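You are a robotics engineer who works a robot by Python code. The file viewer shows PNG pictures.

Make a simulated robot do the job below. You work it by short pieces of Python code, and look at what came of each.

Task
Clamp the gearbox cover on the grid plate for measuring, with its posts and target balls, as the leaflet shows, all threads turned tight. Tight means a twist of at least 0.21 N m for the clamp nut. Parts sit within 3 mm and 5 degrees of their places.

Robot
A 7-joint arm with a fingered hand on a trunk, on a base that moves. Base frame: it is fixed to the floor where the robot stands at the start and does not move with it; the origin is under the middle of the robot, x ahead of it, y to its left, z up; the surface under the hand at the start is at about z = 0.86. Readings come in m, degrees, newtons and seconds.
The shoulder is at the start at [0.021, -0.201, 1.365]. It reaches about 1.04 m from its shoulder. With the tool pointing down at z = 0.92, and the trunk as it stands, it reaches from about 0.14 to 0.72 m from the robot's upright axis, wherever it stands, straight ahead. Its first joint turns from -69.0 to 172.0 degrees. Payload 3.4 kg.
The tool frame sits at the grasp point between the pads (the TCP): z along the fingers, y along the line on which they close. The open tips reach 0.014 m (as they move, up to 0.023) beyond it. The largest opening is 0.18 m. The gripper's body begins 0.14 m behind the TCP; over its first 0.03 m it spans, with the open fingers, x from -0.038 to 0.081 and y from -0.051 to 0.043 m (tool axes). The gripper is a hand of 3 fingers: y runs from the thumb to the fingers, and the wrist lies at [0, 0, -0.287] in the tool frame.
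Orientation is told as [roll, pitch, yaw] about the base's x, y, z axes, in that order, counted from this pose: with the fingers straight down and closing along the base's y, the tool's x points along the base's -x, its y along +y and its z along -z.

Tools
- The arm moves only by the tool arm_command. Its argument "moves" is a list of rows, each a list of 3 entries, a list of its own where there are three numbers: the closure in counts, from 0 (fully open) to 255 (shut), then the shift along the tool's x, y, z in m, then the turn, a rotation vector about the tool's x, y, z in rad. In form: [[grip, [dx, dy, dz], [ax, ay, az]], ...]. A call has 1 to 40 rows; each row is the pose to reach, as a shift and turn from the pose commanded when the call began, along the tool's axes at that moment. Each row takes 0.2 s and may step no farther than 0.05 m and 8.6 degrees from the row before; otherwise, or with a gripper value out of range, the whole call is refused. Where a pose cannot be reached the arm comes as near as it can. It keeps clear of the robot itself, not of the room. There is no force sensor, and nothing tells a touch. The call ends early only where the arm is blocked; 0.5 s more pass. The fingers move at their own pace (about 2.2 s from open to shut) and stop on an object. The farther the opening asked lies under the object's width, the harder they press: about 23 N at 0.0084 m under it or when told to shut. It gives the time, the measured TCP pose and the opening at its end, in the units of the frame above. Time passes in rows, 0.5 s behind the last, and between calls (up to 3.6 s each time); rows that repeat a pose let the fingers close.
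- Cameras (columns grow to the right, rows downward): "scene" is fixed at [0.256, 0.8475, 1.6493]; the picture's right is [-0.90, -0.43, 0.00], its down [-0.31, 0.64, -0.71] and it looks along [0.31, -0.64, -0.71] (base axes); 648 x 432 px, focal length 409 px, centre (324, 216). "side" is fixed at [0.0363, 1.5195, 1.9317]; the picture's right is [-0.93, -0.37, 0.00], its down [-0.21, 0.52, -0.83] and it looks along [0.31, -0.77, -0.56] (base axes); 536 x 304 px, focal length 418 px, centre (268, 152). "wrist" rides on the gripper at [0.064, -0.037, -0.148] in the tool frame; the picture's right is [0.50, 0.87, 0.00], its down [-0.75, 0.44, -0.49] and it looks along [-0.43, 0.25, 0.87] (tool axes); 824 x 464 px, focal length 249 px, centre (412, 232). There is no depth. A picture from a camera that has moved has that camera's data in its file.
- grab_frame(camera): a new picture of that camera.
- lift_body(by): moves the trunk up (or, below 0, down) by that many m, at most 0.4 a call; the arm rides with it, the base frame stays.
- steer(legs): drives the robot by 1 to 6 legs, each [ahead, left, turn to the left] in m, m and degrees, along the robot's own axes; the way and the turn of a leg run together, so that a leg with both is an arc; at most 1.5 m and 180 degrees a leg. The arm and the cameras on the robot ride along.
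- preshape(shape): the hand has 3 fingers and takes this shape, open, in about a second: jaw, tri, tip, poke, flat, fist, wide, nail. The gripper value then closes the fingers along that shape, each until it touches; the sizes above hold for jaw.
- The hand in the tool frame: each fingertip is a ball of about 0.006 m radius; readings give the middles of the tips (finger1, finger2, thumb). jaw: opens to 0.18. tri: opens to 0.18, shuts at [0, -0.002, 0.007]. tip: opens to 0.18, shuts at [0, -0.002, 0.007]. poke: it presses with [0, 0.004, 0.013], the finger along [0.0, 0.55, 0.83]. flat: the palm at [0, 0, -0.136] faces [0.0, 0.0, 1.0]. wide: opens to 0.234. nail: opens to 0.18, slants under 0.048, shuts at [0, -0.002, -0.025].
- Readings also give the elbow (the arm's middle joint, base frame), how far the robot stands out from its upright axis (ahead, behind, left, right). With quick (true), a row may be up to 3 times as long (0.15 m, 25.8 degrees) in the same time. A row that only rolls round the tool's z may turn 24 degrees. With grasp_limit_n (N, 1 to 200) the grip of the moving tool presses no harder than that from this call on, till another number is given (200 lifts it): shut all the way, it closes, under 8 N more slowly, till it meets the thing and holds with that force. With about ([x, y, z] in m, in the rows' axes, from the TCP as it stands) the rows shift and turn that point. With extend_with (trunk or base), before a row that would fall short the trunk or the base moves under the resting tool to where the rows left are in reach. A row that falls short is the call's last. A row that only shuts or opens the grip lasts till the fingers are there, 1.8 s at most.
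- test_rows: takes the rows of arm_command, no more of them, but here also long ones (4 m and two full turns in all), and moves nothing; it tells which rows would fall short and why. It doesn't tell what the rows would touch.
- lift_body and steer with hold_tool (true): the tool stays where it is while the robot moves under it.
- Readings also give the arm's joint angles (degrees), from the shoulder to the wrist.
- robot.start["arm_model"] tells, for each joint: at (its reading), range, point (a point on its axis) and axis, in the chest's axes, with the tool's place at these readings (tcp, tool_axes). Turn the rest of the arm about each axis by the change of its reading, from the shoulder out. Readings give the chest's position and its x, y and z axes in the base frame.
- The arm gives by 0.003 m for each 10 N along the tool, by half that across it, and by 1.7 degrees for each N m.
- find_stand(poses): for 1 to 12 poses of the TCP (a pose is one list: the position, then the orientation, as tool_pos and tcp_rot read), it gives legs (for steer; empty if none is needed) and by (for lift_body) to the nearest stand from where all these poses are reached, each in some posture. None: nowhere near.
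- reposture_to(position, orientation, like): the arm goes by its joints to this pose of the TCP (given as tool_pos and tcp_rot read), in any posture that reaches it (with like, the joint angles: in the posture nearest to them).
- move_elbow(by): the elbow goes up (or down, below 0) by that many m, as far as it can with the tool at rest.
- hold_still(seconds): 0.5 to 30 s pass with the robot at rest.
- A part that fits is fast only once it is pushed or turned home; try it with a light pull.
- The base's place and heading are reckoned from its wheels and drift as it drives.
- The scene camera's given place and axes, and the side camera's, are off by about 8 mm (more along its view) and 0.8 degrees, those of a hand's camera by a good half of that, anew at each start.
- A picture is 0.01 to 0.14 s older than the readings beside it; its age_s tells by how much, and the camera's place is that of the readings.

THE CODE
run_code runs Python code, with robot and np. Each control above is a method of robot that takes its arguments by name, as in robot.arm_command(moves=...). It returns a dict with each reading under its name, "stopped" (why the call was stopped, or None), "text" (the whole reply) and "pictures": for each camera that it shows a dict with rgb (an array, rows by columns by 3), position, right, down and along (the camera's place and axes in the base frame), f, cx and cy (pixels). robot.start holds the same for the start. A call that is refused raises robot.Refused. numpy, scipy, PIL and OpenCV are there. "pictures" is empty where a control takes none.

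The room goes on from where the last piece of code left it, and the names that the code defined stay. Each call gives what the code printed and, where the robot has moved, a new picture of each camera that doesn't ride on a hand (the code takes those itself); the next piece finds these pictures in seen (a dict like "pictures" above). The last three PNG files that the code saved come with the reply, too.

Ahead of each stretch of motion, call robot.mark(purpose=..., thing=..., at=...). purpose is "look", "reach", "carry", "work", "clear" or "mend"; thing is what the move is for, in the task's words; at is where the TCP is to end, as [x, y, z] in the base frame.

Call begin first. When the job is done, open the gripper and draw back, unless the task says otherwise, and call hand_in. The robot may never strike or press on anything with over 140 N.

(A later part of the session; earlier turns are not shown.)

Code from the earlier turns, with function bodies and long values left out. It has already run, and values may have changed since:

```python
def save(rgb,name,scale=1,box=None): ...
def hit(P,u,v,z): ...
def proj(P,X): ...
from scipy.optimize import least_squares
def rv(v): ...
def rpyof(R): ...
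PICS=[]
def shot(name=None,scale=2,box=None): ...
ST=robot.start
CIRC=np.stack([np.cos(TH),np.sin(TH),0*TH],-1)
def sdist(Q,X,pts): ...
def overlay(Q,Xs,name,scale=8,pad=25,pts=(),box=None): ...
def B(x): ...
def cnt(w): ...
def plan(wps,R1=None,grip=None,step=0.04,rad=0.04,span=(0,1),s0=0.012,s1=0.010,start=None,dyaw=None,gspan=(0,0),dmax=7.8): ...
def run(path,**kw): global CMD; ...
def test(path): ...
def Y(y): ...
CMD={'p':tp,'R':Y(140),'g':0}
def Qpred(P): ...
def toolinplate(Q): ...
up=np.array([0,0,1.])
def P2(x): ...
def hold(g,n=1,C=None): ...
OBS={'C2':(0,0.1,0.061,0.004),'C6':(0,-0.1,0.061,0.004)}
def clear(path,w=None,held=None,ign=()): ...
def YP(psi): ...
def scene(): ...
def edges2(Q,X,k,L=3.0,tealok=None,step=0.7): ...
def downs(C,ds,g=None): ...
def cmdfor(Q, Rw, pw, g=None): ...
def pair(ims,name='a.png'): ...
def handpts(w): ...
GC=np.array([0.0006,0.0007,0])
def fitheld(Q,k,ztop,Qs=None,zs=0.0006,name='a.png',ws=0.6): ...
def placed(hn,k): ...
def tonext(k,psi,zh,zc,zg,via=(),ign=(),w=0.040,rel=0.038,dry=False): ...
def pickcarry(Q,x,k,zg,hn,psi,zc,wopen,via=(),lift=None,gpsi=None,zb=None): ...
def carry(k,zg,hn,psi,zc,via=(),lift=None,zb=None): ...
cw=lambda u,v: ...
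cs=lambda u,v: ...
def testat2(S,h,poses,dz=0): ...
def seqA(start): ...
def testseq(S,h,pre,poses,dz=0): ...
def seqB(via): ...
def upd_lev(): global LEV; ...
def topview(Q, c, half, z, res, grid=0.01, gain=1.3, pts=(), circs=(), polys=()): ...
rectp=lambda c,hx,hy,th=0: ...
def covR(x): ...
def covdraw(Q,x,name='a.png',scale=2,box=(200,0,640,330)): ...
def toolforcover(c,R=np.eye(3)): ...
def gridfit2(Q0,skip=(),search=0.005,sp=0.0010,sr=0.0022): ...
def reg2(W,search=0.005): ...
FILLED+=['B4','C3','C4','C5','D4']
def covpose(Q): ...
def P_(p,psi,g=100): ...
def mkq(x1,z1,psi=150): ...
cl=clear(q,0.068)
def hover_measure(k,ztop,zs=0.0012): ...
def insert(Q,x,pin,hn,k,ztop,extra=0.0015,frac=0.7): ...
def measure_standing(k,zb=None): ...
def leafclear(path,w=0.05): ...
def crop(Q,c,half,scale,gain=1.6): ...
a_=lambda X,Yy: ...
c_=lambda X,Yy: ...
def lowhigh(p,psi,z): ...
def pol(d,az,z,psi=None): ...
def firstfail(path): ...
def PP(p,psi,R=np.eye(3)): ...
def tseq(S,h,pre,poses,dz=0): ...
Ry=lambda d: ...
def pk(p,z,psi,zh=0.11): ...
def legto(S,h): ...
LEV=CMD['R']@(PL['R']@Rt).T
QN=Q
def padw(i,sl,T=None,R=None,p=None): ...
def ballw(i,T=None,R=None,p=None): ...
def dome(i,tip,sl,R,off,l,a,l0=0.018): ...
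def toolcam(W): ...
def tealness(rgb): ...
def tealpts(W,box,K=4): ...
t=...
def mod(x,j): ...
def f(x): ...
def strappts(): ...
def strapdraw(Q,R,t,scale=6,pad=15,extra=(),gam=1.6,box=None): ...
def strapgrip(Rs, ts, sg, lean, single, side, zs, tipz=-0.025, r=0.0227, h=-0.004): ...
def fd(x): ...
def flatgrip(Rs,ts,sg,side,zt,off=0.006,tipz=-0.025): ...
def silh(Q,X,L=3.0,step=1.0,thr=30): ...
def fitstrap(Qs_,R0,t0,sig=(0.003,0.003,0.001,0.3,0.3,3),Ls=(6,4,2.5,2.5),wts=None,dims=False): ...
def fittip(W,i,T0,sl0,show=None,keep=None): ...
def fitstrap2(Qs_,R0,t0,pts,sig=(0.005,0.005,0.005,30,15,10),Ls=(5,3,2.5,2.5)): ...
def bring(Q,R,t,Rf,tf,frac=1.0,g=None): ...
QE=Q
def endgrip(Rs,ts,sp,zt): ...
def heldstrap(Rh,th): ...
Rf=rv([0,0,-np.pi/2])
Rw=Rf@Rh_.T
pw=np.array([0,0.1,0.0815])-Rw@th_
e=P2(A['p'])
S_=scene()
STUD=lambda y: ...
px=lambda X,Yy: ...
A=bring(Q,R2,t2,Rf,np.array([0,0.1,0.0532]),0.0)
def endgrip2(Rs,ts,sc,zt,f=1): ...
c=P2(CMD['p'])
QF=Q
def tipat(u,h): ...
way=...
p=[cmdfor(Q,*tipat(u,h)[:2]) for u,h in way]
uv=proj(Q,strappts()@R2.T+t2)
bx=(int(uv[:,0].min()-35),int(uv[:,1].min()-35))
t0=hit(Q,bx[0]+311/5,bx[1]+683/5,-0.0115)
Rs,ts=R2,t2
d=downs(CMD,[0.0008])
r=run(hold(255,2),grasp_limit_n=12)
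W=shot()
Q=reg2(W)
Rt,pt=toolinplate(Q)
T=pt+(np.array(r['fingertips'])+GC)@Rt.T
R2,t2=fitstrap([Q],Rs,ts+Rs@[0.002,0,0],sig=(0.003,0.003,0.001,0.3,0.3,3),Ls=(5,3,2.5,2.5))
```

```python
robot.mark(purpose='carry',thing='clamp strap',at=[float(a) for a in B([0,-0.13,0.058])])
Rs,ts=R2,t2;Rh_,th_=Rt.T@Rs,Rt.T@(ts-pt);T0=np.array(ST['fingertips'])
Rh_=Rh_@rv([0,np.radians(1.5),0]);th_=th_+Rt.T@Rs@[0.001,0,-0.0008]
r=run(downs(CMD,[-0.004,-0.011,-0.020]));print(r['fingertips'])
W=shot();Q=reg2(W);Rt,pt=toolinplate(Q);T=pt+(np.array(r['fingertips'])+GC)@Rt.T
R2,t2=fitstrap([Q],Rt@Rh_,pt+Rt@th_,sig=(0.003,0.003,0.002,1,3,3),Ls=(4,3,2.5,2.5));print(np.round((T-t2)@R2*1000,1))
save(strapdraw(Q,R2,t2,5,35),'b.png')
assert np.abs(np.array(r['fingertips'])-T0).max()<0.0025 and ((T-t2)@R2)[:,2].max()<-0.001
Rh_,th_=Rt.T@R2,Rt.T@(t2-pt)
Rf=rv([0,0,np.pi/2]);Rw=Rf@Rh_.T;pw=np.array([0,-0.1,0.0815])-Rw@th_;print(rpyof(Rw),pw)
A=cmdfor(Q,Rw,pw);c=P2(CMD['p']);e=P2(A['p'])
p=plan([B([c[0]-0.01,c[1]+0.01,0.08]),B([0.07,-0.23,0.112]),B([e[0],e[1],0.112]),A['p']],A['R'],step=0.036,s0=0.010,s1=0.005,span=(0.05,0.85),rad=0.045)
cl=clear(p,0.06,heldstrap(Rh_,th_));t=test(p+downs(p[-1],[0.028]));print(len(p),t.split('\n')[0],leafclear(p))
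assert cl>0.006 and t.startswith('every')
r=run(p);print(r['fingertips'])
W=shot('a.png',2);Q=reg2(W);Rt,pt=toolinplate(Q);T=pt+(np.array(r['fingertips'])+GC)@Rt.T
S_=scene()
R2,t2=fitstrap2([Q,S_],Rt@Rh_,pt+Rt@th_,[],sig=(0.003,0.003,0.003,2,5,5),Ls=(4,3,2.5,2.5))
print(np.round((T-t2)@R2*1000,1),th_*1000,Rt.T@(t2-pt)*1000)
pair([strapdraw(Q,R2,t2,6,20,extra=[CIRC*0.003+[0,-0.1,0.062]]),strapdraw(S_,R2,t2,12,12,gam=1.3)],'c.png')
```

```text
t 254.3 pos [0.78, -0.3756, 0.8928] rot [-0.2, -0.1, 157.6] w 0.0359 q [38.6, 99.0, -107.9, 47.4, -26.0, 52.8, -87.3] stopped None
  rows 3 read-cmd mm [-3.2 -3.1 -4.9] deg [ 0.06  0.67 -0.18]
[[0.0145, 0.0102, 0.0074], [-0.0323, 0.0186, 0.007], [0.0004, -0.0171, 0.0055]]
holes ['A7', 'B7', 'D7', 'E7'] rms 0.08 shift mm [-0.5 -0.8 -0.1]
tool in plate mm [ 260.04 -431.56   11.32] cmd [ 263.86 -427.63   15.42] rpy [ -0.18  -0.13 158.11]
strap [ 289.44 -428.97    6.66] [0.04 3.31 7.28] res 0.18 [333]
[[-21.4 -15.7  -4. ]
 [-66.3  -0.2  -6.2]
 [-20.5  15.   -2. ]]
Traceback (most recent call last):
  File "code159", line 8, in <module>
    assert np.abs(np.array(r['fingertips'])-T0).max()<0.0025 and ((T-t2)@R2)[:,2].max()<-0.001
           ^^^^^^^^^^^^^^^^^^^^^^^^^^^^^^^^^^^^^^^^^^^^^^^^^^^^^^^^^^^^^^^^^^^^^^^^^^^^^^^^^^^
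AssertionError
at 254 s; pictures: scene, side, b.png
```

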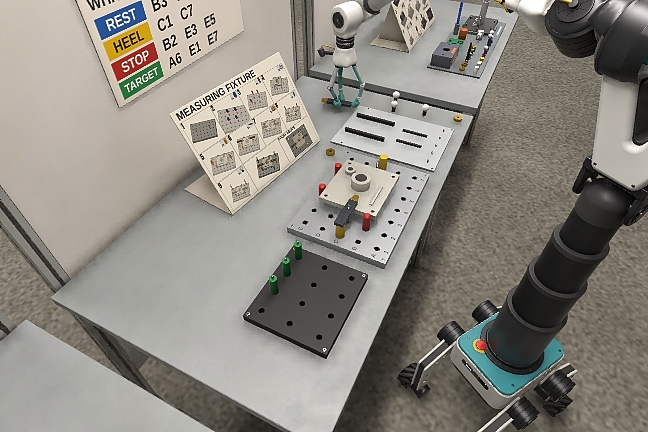

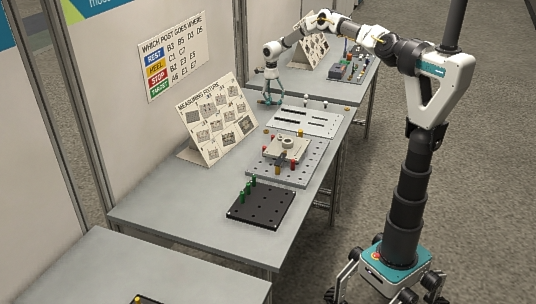

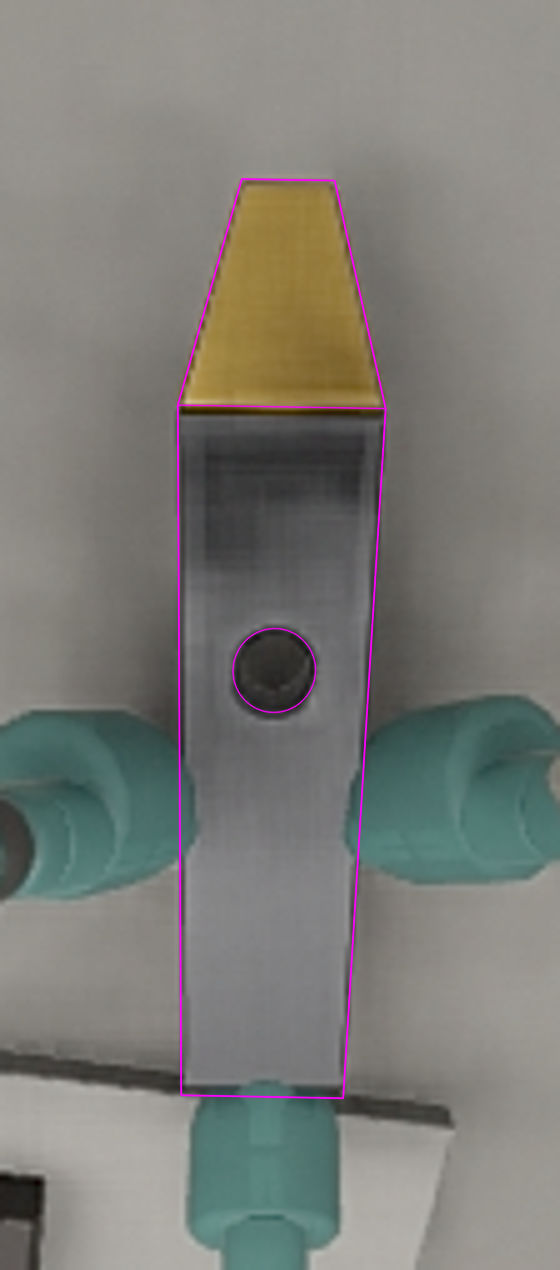

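```python
R2=R2@rv([0,np.radians(-0.8),0])
Rh_,th_=Rt.T@R2,Rt.T@(t2-pt)
Rf=rv([0,0,np.pi/2]);Rw=Rf@Rh_.T;pw=np.array([0,-0.1,0.0815])-Rw@th_;print(rpyof(Rw),pw)
A=cmdfor(Q,Rw,pw);A['p']=A['p']+[-0.001,-0.003,-0.002];c=P2(CMD['p']);e=P2(A['p'])
p=plan([B([c[0]-0.01,c[1]+0.01,0.08]),B([0.07,-0.23,0.112]),B([e[0],e[1],0.112]),A['p']],A['R'],step=0.036,s0=0.010,s1=0.005,span=(0.05,0.85),rad=0.045)
cl=clear(p,0.06,heldstrap(Rh_,th_));t=test(p+downs(p[-1],[0.028]));print(len(p),t.split('\n')[0],leafclear(p))
assert cl>0.006 and t.startswith('every')
r=run(p);print(r['fingertips'])
W=shot('a.png',2);Q=reg2(W);Rt,pt=toolinplate(Q);T=pt+(np.array(r['fingertips'])+GC)@Rt.T
S_=scene()
R2,t2=fitstrap2([Q,S_],Rt@Rh_,pt+Rt@th_,[],sig=(0.003,0.003,0.003,2,5,5),Ls=(4,3,2.5,2.5))
print(np.round((T-t2)@R2*1000,1),th_*1000,Rt.T@(t2-pt)*1000)
pair([strapdraw(Q,R2,t2,6,20,extra=[CIRC*0.003+[0,-0.1,0.062]]),strapdraw(S_,R2,t2,12,12,gam=1.3)],'c.png')
```

```text
[  -1.363     2.0748 -119.1926] [-0.0012 -0.1297  0.0849]
clearance mm {'C6': 10, 'boss': 20, 'C7': 23, 'small': 36}
17 every row is in reach 0.11349965545388424
t 258.6 pos [0.522, -0.0714, 0.9685] rot [-2.5, 2.5, -120.1] w 0.0353 q [31.7, 116.8, -71.0, 119.5, -82.5, 45.6, -89.5] stopped None
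  rows 17 read-cmd mm [-1.5  0.1 -0.9] deg [ 0.22  0.96 -0.52]
[[0.0154, 0.0093, 0.0074], [-0.0305, 0.018, 0.0072], [0.0012, -0.0174, 0.0062]]
holes ['A5', 'A6', 'B6'] rms 0.08 shift mm [-0.1 -3.3  0.1]
tool in plate mm [  -0.11 -132.13   86.75] cmd [   1.69 -128.75   86.97] rpy [  -2.39    2.39 -119.66]
strap [   0.7  -101.56   83.43] [ 1.44 -0.86 90.01] res 0.19 [326, 29] []
[[-21.2 -15.8  -3.1]
 [-65.4  -0.7  -4.9]
 [-20.4  14.5  -2.2]] [ 26.3247 -13.352    4.6382] [ 26.8003 -14.23     5.0441]
at 259 s; pictures: scene, side, a.png, c.png
```

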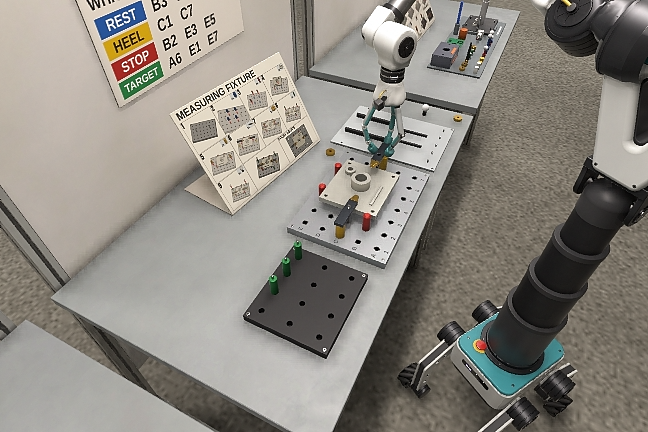

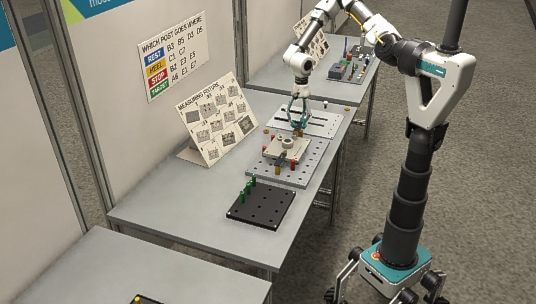

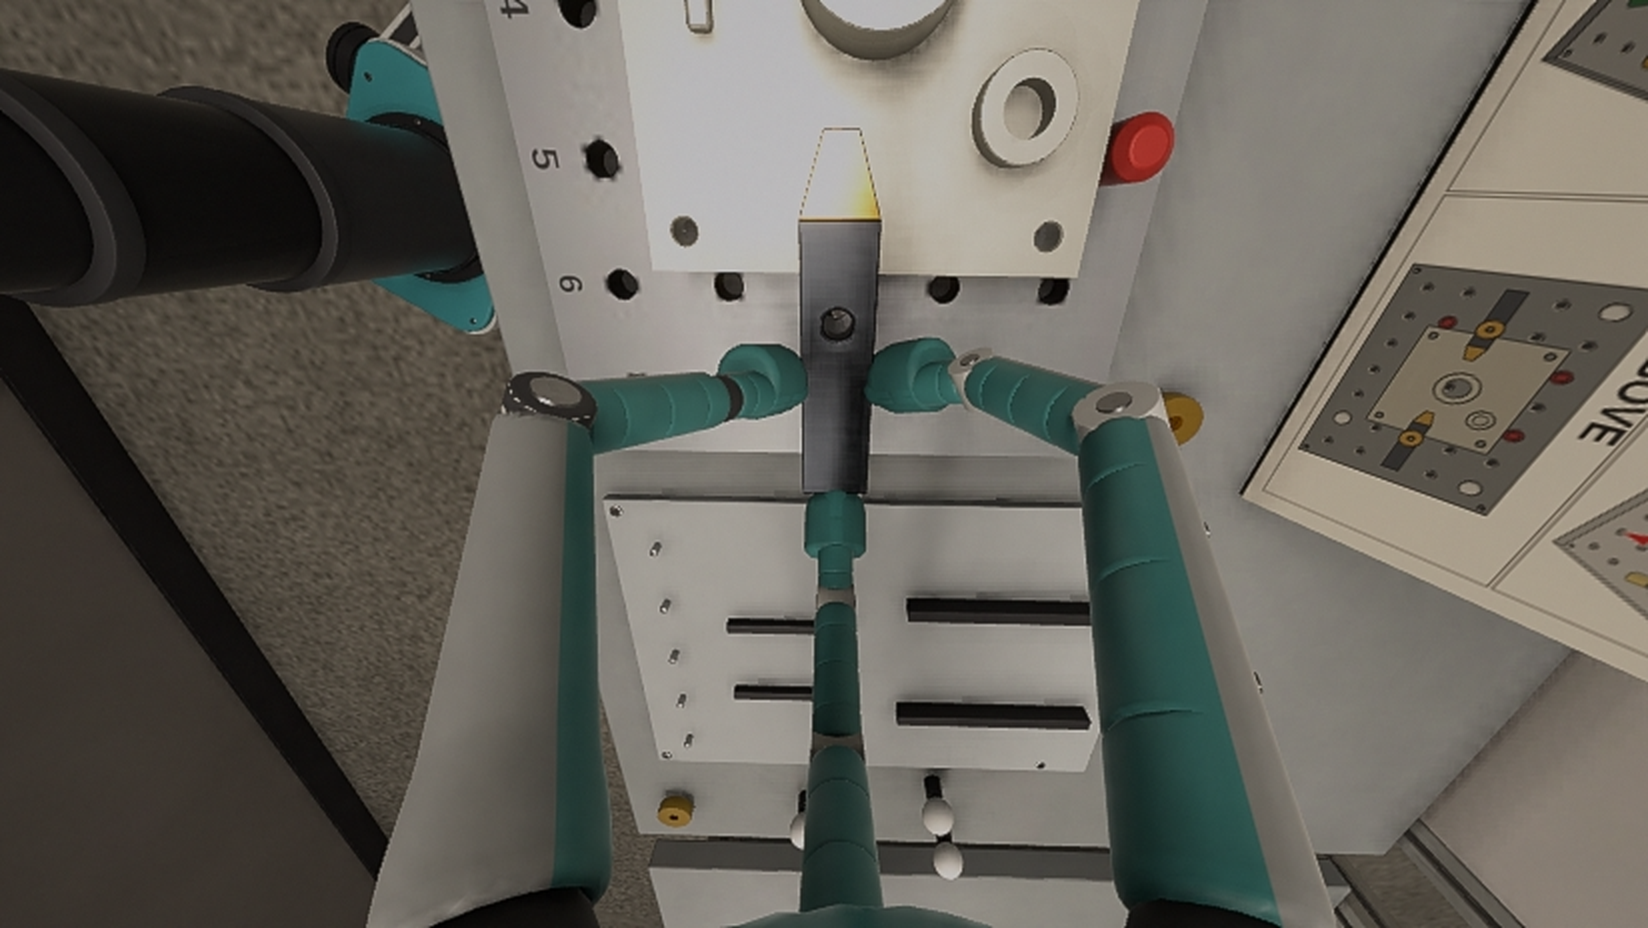

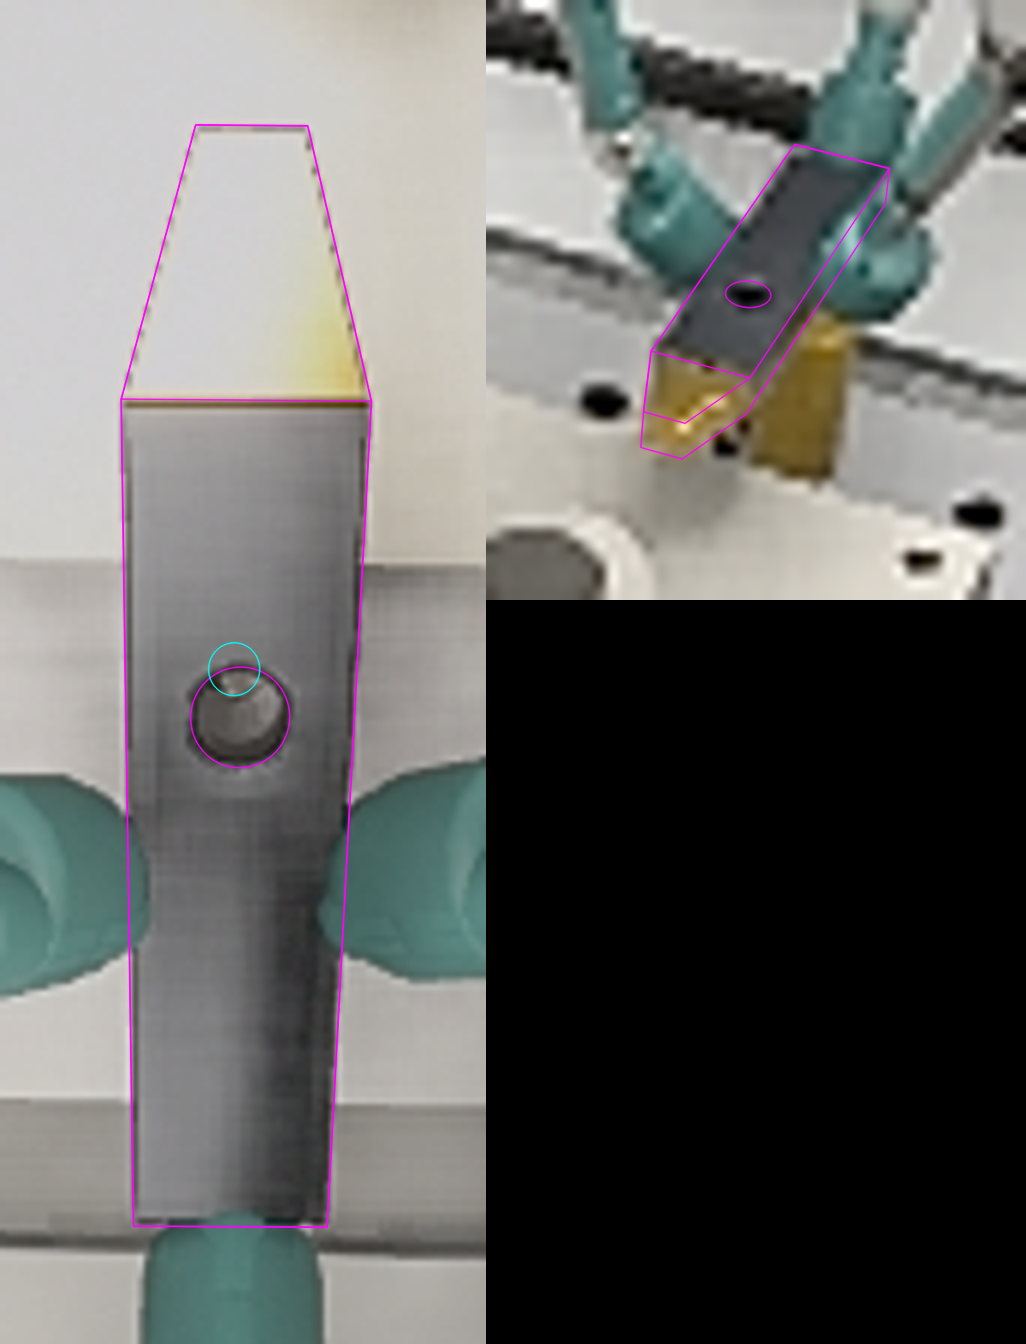

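```python
R2c=R2@rv([np.radians(-0.7),0,0])
Rh_,th_=Rt.T@R2c,Rt.T@(t2-pt)
A=bring(Q,R2c,t2,Rf,np.array([0,-0.0998,0.0755]))
p=[{'p':(A['p']+0.003*up),'R':A['R'],'g':255}]+downs(A,[0.0,0.003,0.006,0.009]);print(test(p).split('\n')[0])
r=run(p);print(r['fingertips'])
W=shot();Q=reg2(W);Rt,pt=toolinplate(Q)
R2,t2=fitstrap2([Q],Rt@Rh_,pt+Rt@th_,[],sig=(0.003,0.003,0.003,1,5,5),Ls=(4,3,2.5,2.5))
im1=strapdraw(Q,R2,t2,5,20,extra=[CIRC*0.003+[0,-0.1,0.062]]);save(im1,'b.png')
assert t2[2]<0.069 and np.linalg.norm(t2[:2]-[0,-0.1])<0.0015
A=bring(Q,R2,t2,Rf,np.array([0,-0.1,0.0532]),0.0)
p=plan([A['p']],A['R'],step=0.005,s0=0.004,s1=0.0015);print(len(p),test(p).split('\n')[0])
r=run(p);print(r['fingertips'])
W=shot();Q=reg2(W);Rt,pt=toolinplate(Q)
R2,t2=fitstrap2([Q],Rt@Rh_,pt+Rt@th_,[],sig=(0.003,0.003,0.003,1,5,5),Ls=(4,3,2.5,2.5))
pair([im1,strapdraw(Q,Rf,np.array([0,-0.1,0.054]),5,20,extra=[CIRC*0.003+[0,-0.1,0.062]]),strapdraw(scene(),Rf,np.array([0,-0.1,0.054]),12,12,gam=1.3)],'b.png')
```

```text
every row is in reach
t 260.1 pos [0.521, -0.0697, 0.9511] rot [-1.0, 2.3, -120.0] w 0.0353 q [30.0, 114.3, -70.3, 119.3, -87.1, 45.1, -85.1] stopped None
  rows 5 read-cmd mm [-1.8  0.  -1.8] deg [ 0.16  0.48 -0.48]
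[[0.0153, 0.0088, 0.0065], [-0.0306, 0.0187, 0.0069], [0.0012, -0.0174, 0.0062]]
holes ['A5', 'A6', 'B6'] rms 0.22 shift mm [ 0.3 -2.9 -0.5]
tool in plate mm [  -0.17 -129.85   68.46] cmd [   0.93 -126.94   70.49] rpy [  -0.97    2.13 -119.44]
strap [  0.34 -99.32  64.28] [-0.33 -0.58 91.07] res 0.17 [325] []
4 every row is in reach
t 261.1 pos [0.5199, -0.0716, 0.9415] rot [-1.0, 2.1, -120.5] w 0.0355 q [29.4, 113.2, -70.9, 118.9, -88.5, 44.3, -83.5] stopped None
  rows 4 read-cmd mm [-1.9 -1.2 -0.3] deg [-0.    0.58  0.09]
[[0.0153, 0.0088, 0.0065], [-0.0305, 0.0184, 0.0073], [0.0012, -0.0174, 0.0062]]
holes ['A5', 'A6', 'B6'] rms 0.22 shift mm [-0.3 -1.8 -1. ]
tool in plate mm [  -1.7  -130.49   57.82] cmd [   0.02 -127.61   59.41] rpy [  -0.96    1.98 -119.92]
strap [ -0.66 -99.82  53.43] [-0.23  0.13 89.79] res 0.17 [323] []
at 261 s; pictures: scene, side, b.png
```

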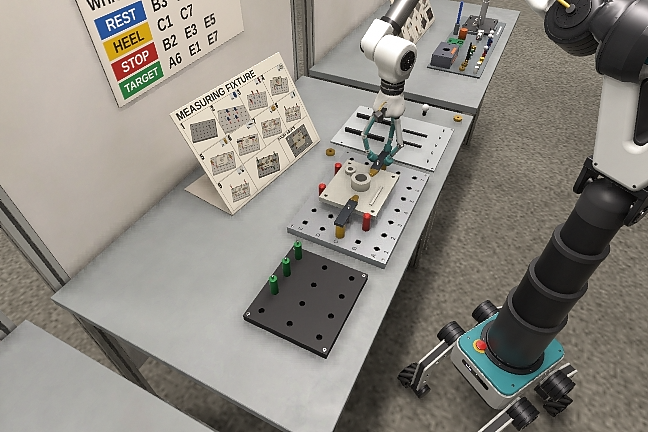

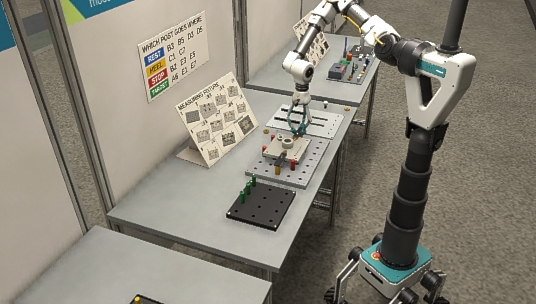

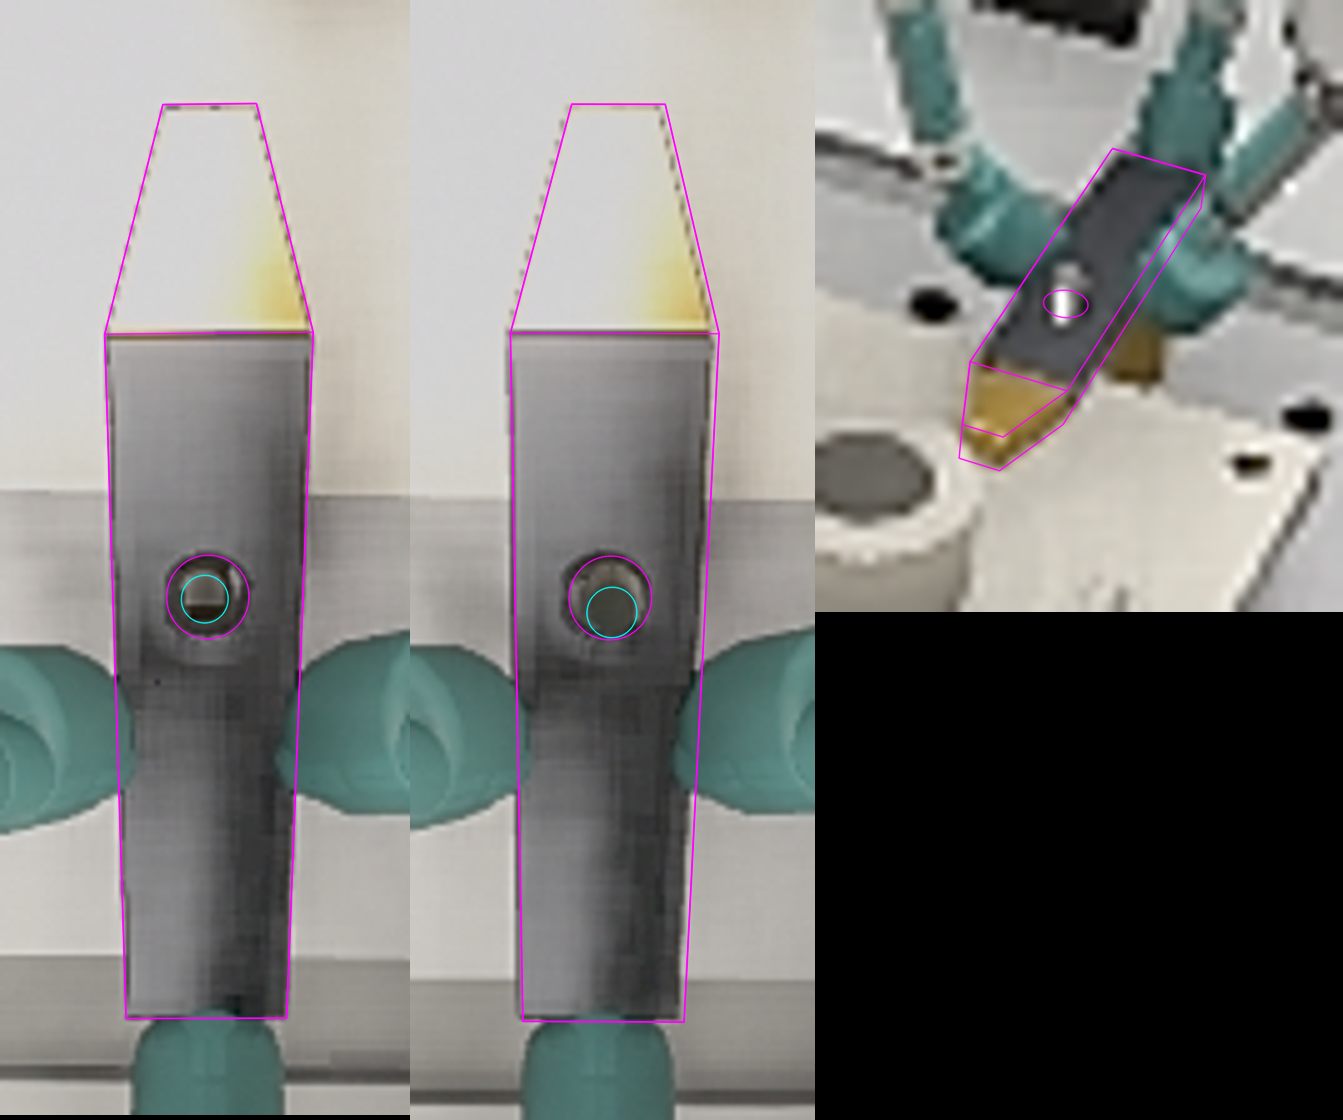

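```python
QC2=reg2(PICS[-12]) if False else None
ids=[(P['id'],np.round(P2(P['tp'])*1000).tolist(),round(P['tr'][2])) for P in PICS[66:]];print(ids)
ims=[]
def regs(i):
    return gridfit2(Qpred(PICS[i]),FILLED,0.005)
Qn=[QF,regs(81),regs(83)]
for Qq in Qn:
    im,b=crop(Qq,[0.1817,-0.1683,-0.015],(36,30),9,1.7);print(b);ims.append(im)
pair(ims,'a.png')
ims=[]
for Qq in (QN,QE,regs(76)):
    im,b=crop(Qq,[-0.1345,-0.5444,-0.015],(36,30),9,1.7);print(b);ims.append(im)
pair(ims,'b.png')
```

```text
[(66, [1.0, -144.0, 124.0], 125), (67, [-74.0, -279.0, 49.0], 141), (68, [-66.0, -283.0, -19.0], 140), (69, [-64.0, -281.0, -25.0], 140), (70, [-63.0, -282.0, -25.0], 140), (71, [-63.0, -282.0, 3.0], 140), (72, [-74.0, -306.0, -18.0], -127), (73, [-74.0, -305.0, -32.0], -127), (74, [-74.0, -305.0, -32.0], -127), (75, [-73.0, -306.0, -16.0], -127), (76, [-73.0, -306.0, -16.0], -127), (77, [-46.0, -275.0, 66.0], -165), (78, [-48.0, -262.0, 14.0], 137), (79, [-48.0, -261.0, -0.0], 137), (80, [-48.0, -261.0, -0.0], 137), (81, [-47.0, -260.0, 0.0], 137), (82, [-48.0, -260.0, -1.0], 137), (83, [-48.0, -260.0, 19.0], 137), (84, [2.0, 136.0, 85.0], 179), (85, [1.0, 140.0, 72.0], 180), (86, [1.0, 138.0, 59.0], 180), (87, [252.0, -439.0, 11.0], 157), (88, [260.0, -431.0, -7.0], 158), (89, [261.0, -430.0, -8.0], 158), (90, [261.0, -431.0, 10.0], 158), (91, [0.0, -129.0, 86.0], -120), (92, [-1.0, -127.0, 69.0], -120), (93, [-2.0, -129.0, 59.0], -120)]
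holes ['A5', 'A7', 'D7'] rms 0.15 shift mm [-0.9 -1.6 -1.2]
holes ['A7', 'D7'] rms 0.02 shift mm [-0.  -1.3 -0.2]
(47, 202, 119, 262)
(-43, -410, 28, -350)
(30, -333, 102, -273)
no holes
(673, 171, 745, 231)
(465, 316, 537, 376)
(349, 372, 421, 432)
at 261 s; pictures: a.png, b.png
```

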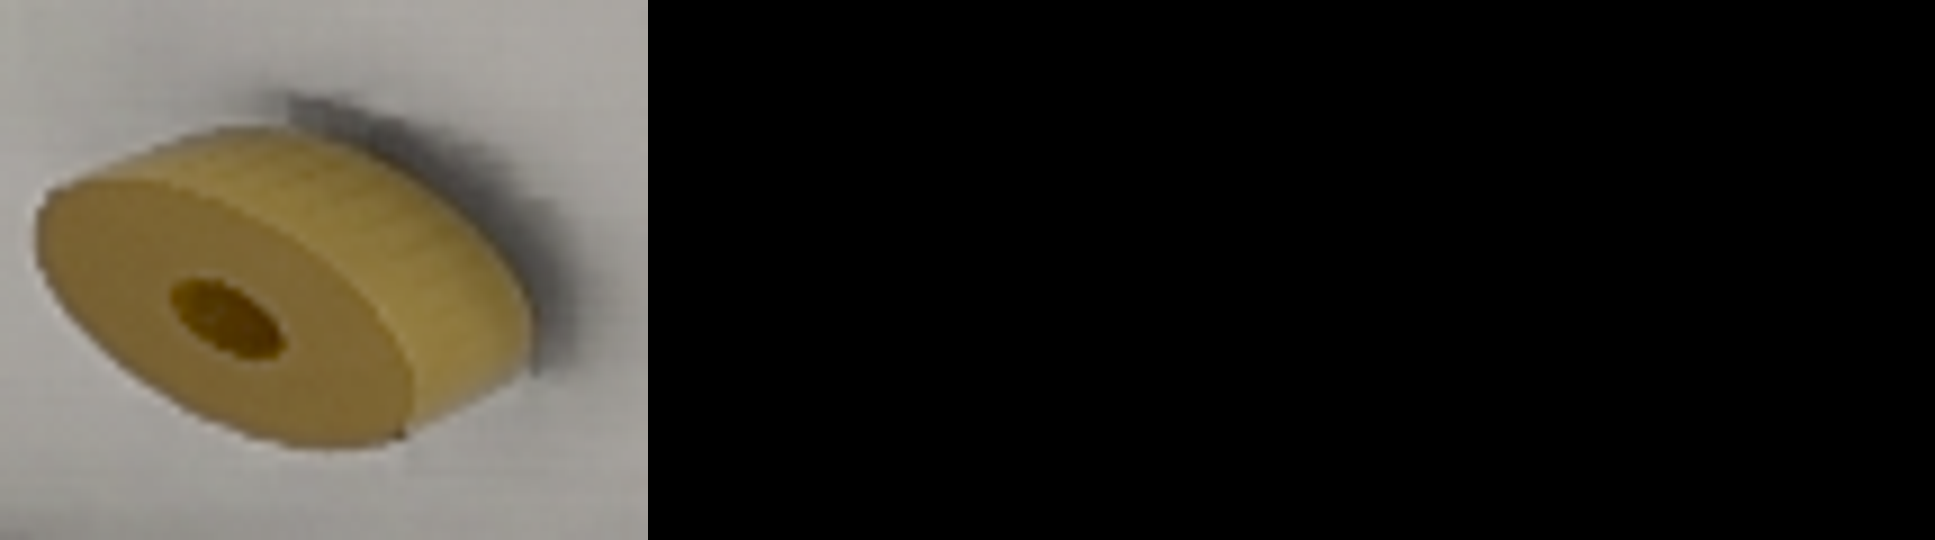

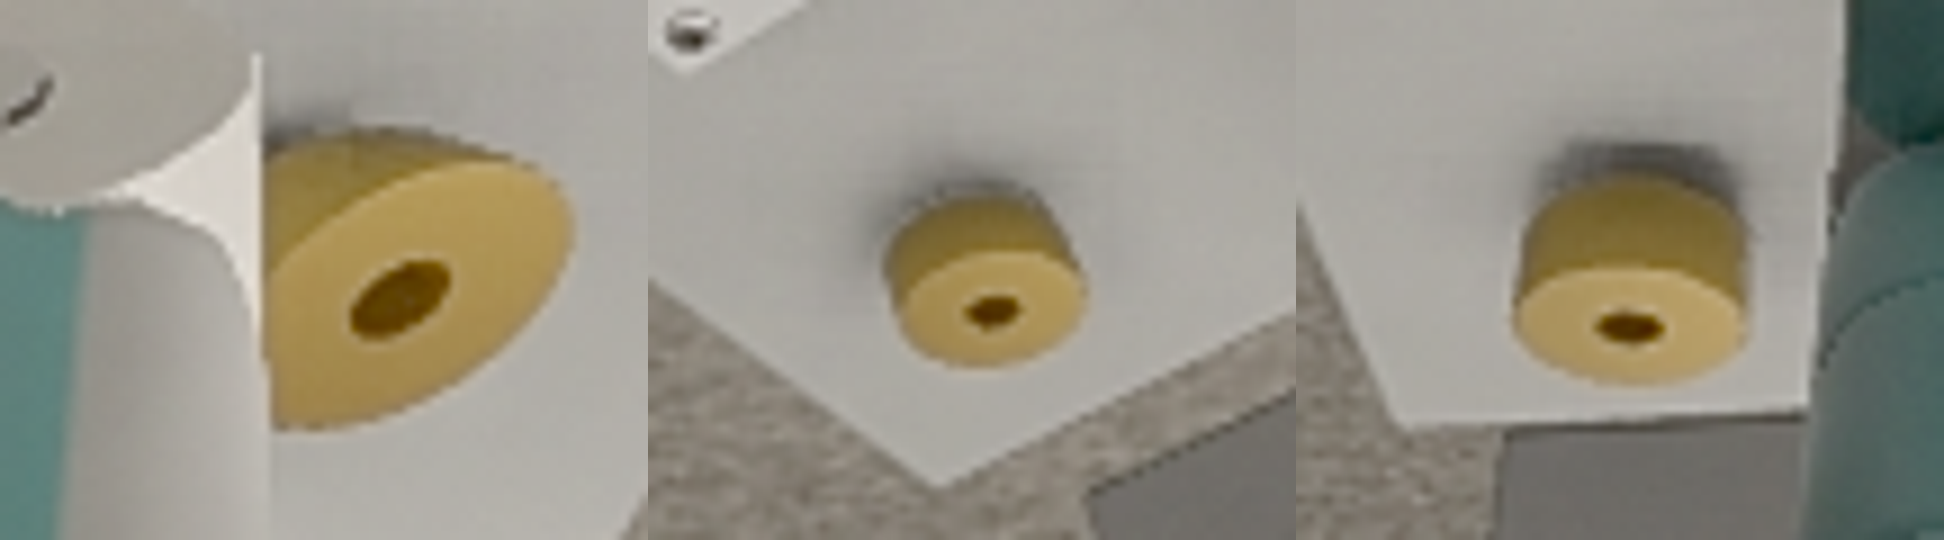

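```python
Q84=regs(84);Q86=regs(86);Q78=regs(78)
def nutX(c,R,H,tilt=(0,0)):
    X=np.vstack([CIRC*R,CIRC*R-[0,0,H]]);return X@rv([tilt[0],tilt[1],0]).T+c
def fitcyl(Qs_,x0,Ls=(4,3,2.5)):
    x=np.array(x0,float)
    for L in Ls:
        E=[edges2(Q,nutX(x[:3],x[3],x[4]),'y',L) for Q in Qs_]
        s=least_squares(lambda d:np.concatenate([sdist(Q,nutX((x+d*.001)[:3],*(x+d*.001)[3:]),e) for Q,e in zip(Qs_,E) if len(e)]),np.zeros(5),loss='cauchy',f_scale=0.4,jac='3-point');x=x+s.x*0.001
    print(np.round(x*1000,2),np.median(np.abs(s.fun)),[len(e) for e in E]);return x
n2=fitcyl([QF,Q84,Q86],[0.1817,-0.1683,-0.009,0.0155,0.013])
n1=fitcyl([QF,QE,Q78,QN],[-0.1345,-0.5444,-0.009,0.0155,0.013])
pair([overlay(Qq,[nutX(n2[:3],*n2[3:]),CIRC*0.0045+n2[:3]],None,7,8) for Qq in (QF,Q84)]+[overlay(Qq,[nutX(n1[:3],*n1[3:]),CIRC*0.0045+n1[:3]],None,7,8) for Qq in (QE,Q78)],'a.png')
```

```text
holes ['A1', 'A2', 'D1', 'E1', 'E7'] rms 0.08 shift mm [ 0.3 -2.4  0. ]
holes ['A1', 'A2', 'B1', 'D1', 'E1'] rms 0.09 shift mm [-0.1 -1.6 -1.2]
holes ['A7', 'D7'] rms 0.04 shift mm [-0.2 -1.6 -0.6]
[ 181.04 -167.41   -8.27   14.69   13.36] 0.12128319282612665 [151, 137, 135]
[-134.08 -544.57   -8.74   14.74   13.59] 0.2916364949985564 [75, 103, 166, 116]
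at 261 s; pictures: a.png
```

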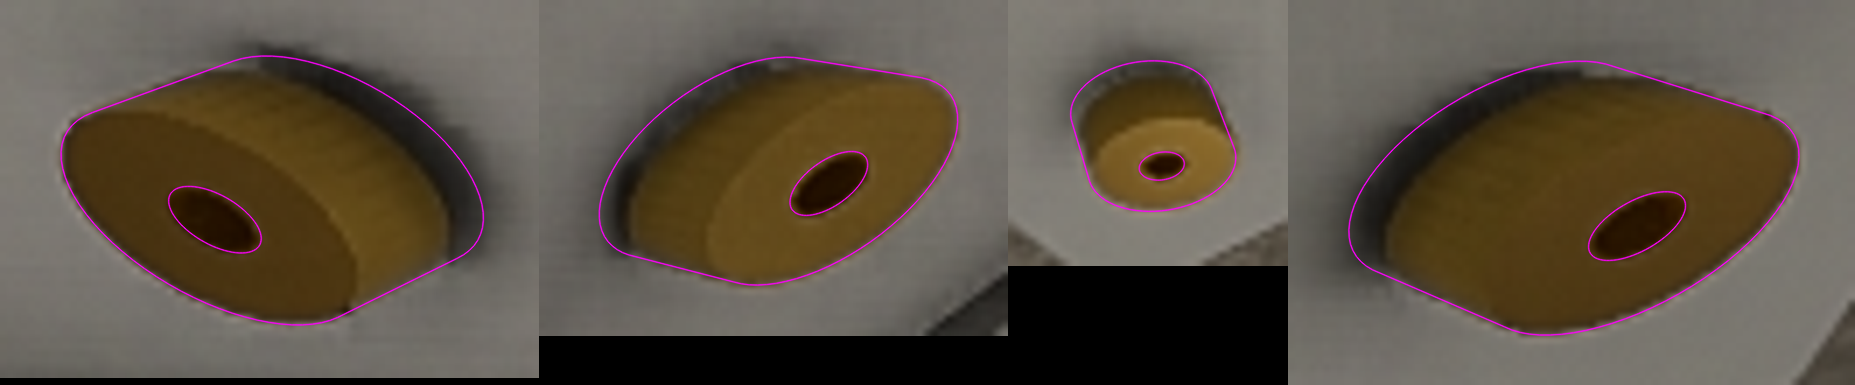

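```python
n2=fitcyl([QF,Q84,Q86],[0.181,-0.1674,-0.008,0.015,0.010])
n1=fitcyl([QF,QE,Q78,QN],[-0.1345,-0.5444,-0.008,0.015,0.010])
NR,NH=0.0148,0.010
OBS['s6a']=(0,-0.06,0.054,0.012);OBS['s6b']=(0,-0.125,0.054,0.012)
psi=275
def overnut(c,psi,dz): return np.array(c[:3])+dz*up-Y(psi)@(GC+0.007*up)
p1=overnut(n2,psi,0.014);print(p1)
rel=downs(CMD,[-0.0003],cnt(0.068))+downs(CMD,[-0.002],cnt(0.068));c=P2(CMD['p'])
q=plan([B([c[0],c[1],0.105]),B([p1[0]-0.01,p1[1],0.10]),B(p1)],LEV@YP(psi),cnt(0.046),span=(0.15,0.8),s0=0.008,s1=0.007,step=0.045,gspan=(0.2,0.2),start=rel[-1],rad=0.05)
print(len(q),clear(rel+q,None,ign=['s6b','C7']),leafclear(q,0.05),test(rel+q+downs(q[-1],[0.02])))
base=rel+q[::2]+[q[-1]]+downs(q[-1],[0.02])+[PP(p1+[0,0,0.08],psi)]
for ps in (300,315,330):
    print(ps,firstfail(base+[PP([0,-0.1,0.11],ps),PP([0,-0.1,0.07],ps)]+[PP([0,-0.1,0.07],a) for a in range(ps-45,-61,-45)]),len(base)+2)
```

```text
[ 181.06 -167.4    -8.31   14.73    9.27] 0.11597653732900426 [203, 176, 185]
[-133.9  -544.27   -8.59   14.77    9.46] 0.2490711003300703 [69, 96, 213, 123]
[ 0.1804 -0.1681  0.0127]
clearance mm {'C6': 22, 'small': 35, 's6a': 36, 'E5': 51}
10 0.021936830345359523 0.031243026176806844 every row is in reach
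fingertips at the last pose, as now bent (base frame): [[0.707, -0.098, 0.865], [0.72, -0.144, 0.865], [0.681, -0.116, 0.866]]
300 ([18, 19, 20], 'joint 7 at its end (1 ') 12
315 ([18, 19, 20], 'joint 7 at its end (1 ') 12
330 ([19, 20], 'joint 7 at its end (1 ') 12
at 261 s; pictures: scene, side
```

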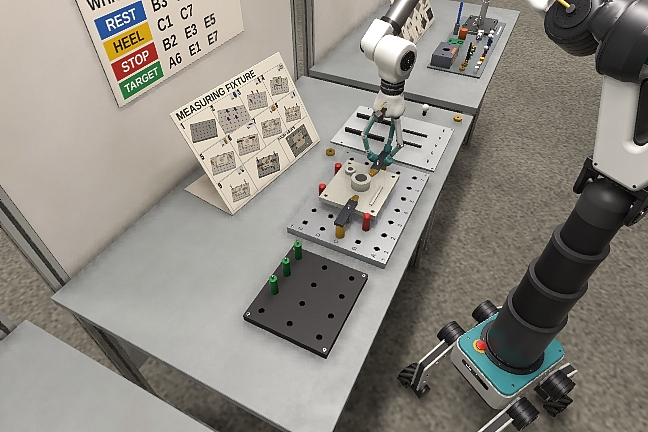

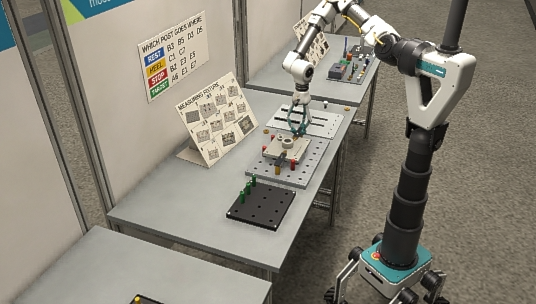

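```python
NR,NH=0.01475,0.0094
robot.mark(purpose='clear',thing='clamp strap',at=[float(a) for a in CMD['p']+0.045*up])
r=run(rel)
robot.mark(purpose='reach',thing='clamp nut',at=[float(a) for a in B(p1-0.019*up)])
r=run(q);print(r['fingertips'],r["joints allow a turn about the tool's z of"])
def fitnut(Qs_,c0,zs=0.0005,tilt=None,Ls=(5,3,2.25,2.25),tealok=None,ts_=0.1):
    x=np.r_[c0,0,0] if tilt is None else np.r_[c0,tilt];x0=x.copy();xs=np.array([.001]*3+[.02]*2)
    X=lambda x:nutX(x[:3],NR,NH,x[3:])
    for L in Ls:
        E=[edges2(Q,X(x),'y',L if Q['f']<300 else 2.25,tealok if Q['f']<300 else None) for Q in Qs_]
        def f(d):
            y=x+d*xs;return np.concatenate([sdist(Q,X(y),e)*(1 if Q['f']<300 else 0.6) for Q,e in zip(Qs_,E) if len(e)]+[np.ones(16)*(y[2]-x0[2])/zs*0.1,np.repeat((y[3:]-x0[3:])/(0.0005 if tilt is None else ts_),16)*0.1])
        s=least_squares(f,np.zeros(5),loss='soft_l1',f_scale=0.4,jac='3-point');x=x+s.x*xs
    print('nut',np.round(x[:3]*1000,2),'tilt',np.round(np.degrees(x[3:]),2),'res',np.round(np.median(np.abs(s.fun[:len(E[0])])),2),[len(e) for e in E]);return x
def nutdraw(Q,x,scale=8,pad=30,gam=1.6):
    Q2=dict(Q);Q2['rgb']=np.clip(255*(Q['rgb']/255.)**(1/gam),0,255);R=rv([x[3],x[4],0])
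    return overlay(Q2,[nutX(x[:3],NR,NH,x[3:]),(CIRC*0.0042)@R.T+x[:3],(CIRC*NR)@R.T+x[:3]],None,scale,pad)
W=shot('a.png',2);Q=reg2(W);Rt,pt=toolinplate(Q)
x=fitnut([Q],n2[:3]);save(nutdraw(Q,x),'b.png')
```

```text
t 263.4 pos [0.5207, -0.0703, 0.9415] rot [-1.0, 2.1, -121.0] w 0.0684 q [29.5, 113.4, -70.8, 119.0, -88.2, 44.4, -83.3] stopped None
  rows 2 read-cmd mm [-1.1  0.1 -2.3] deg [ 0.    0.58 -0.41]
t 265.8 pos [0.6992, -0.1133, 0.8905] rot [0.0, 0.1, -85.4] w 0.0458 q [31.9, 99.5, -72.4, 82.2, -73.6, 51.7, -149.2] stopped None
  rows 10 read-cmd mm [-2.7 -1.  -4.6] deg [-0.14  0.62 -0.19]
[[0.0249, 0.0147, 0.0072], [-0.0242, 0.0136, 0.0079], [0.0001, -0.0296, 0.0078]] [320.0, -20.0]
holes ['D7', 'E7'] rms 0.03 shift mm [-0.  -3.  -0.7]
tool in plate mm [ 177.56 -172.98    9.07] cmd [ 180.42 -168.06   12.69] rpy [  0.05   0.02 -84.91]
nut [ 181.85 -168.31  -10.11] tilt [ 0. -0.] res 0.1 [176]
at 266 s; pictures: scene, side, a.png, b.png
```

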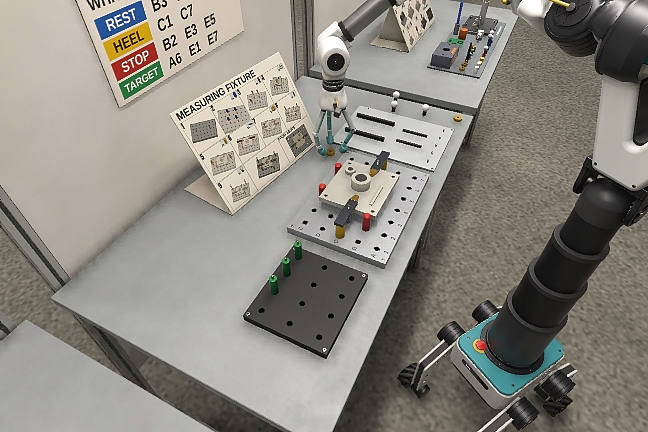

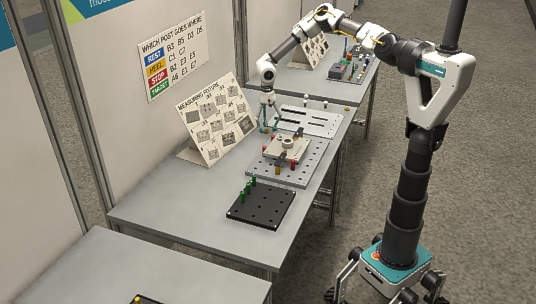

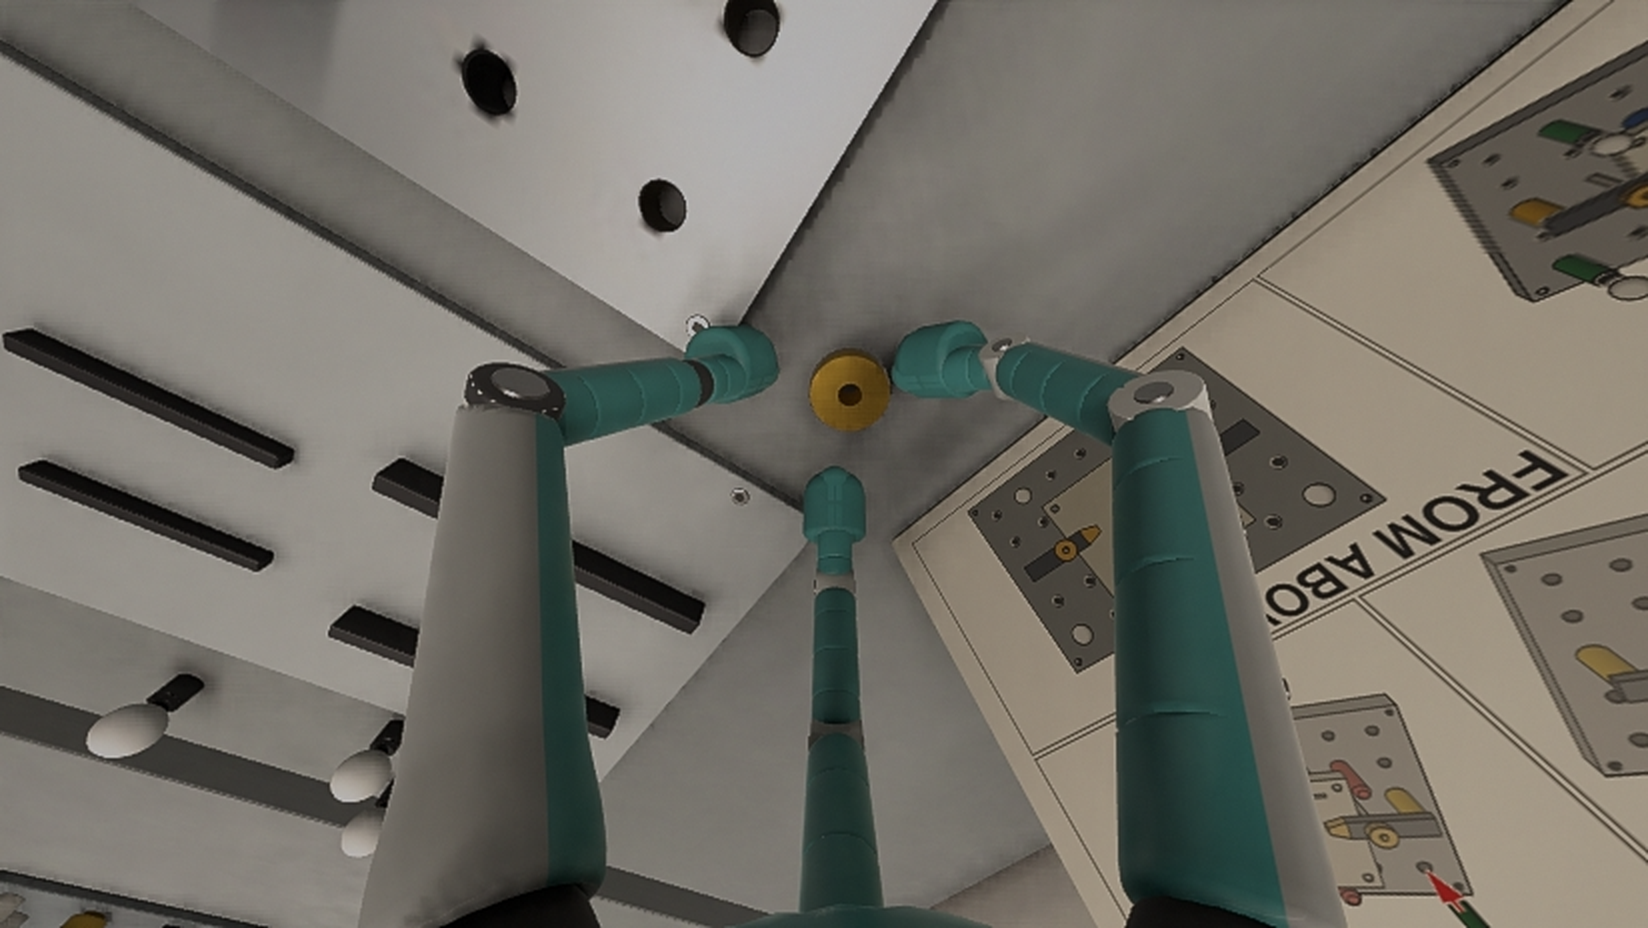

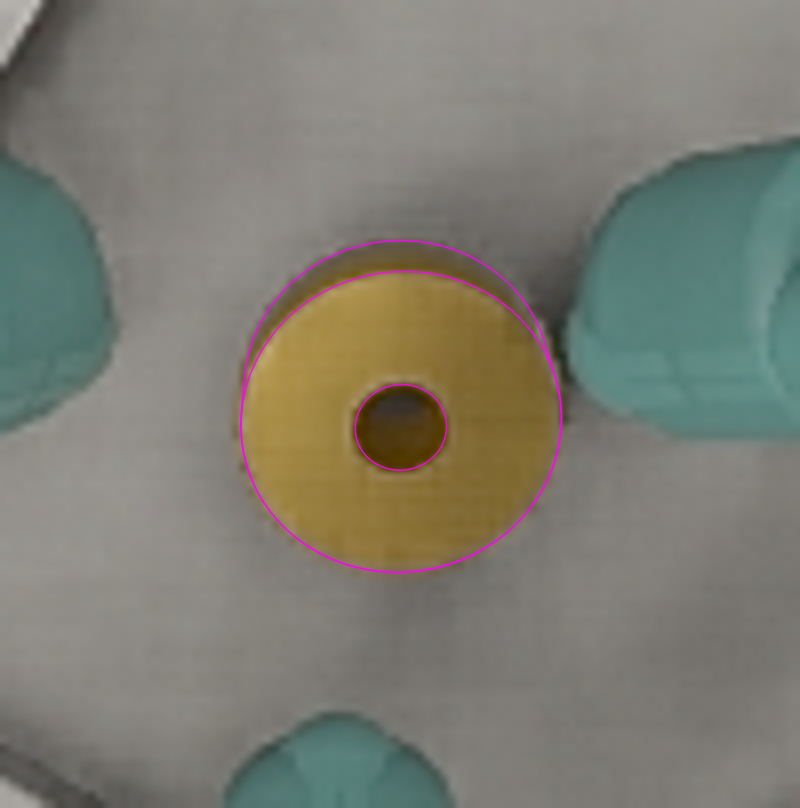

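```python
x=fitnut([Q],np.r_[x[:2],-0.0086],zs=0.00005)
def gripnut(Q,x,F1=7,F2=12,dz=-0.0047):
    Rt,pt=toolinplate(Q);psi=rpyof(Rt)[2];A=cmdfor(Q,Y(psi),overnut(x,psi,dz));print(np.round((overnut(x,psi,dz)-pt)*1000,1))
    p=plan([A['p']+0.011*up,A['p']],A['R'],cnt(0.040),step=0.008,s0=0.007,s1=0.003,span=(0,0.4),rad=0.003,gspan=(0.3,0.3));t=test(p);assert t.startswith('every'),t
    r=run(p+hold(p[-1]['g'],1,p[-1])+hold(255,2,p[-1]),grasp_limit_n=F1);print(r['fingertips'])
gripnut(Q,x)
W=shot();Q=reg2(W);Rt,pt=toolinplate(Q);T=pt+(np.array(ST['fingertips'])+GC)@Rt.T
x=fitnut([Q],x[:3],zs=0.00005);print(np.round((T-x[:3])*1000,1),np.linalg.norm((T-x[:3])[:,:2],axis=1));save(nutdraw(Q,x),'b.png')
```

```text
nut [ 181.52 -167.88   -8.64] tilt [ 0. -0.] res 0.17 [176]
[  3.3   4.4 -15.4]
t 268.0 pos [0.7029, -0.1091, 0.8758] rot [0.0, 0.1, -85.4] w 0.0258 q [31.6, 97.3, -72.4, 80.2, -74.1, 51.2, -149.2] stopped None
  rows 6 read-cmd mm [-2.4 -1.3 -3.9] deg [-0.12  0.57 -0.19]
[[0.0167, 0.0078, 0.0075], [-0.0152, 0.0101, 0.0063], [0.0001, -0.0189, 0.0063]]
holes ['D7', 'E7'] rms 0.04 shift mm [-0.2 -3.1 -0.2]
tool in plate mm [ 181.1  -168.31   -6.07] cmd [ 183.73 -163.62   -2.72] rpy [  0.08   0.07 -84.95]
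nut [ 181.42 -167.64   -8.68] tilt [-0.  0.] res 0.21 [114]
[[  6.6  17.3  -4.9]
 [ 11.7 -14.3  -3.7]
 [-18.5  -1.6  -3.7]] [0.0185 0.0185 0.0186]
at 268 s; pictures: scene, side, b.png
```

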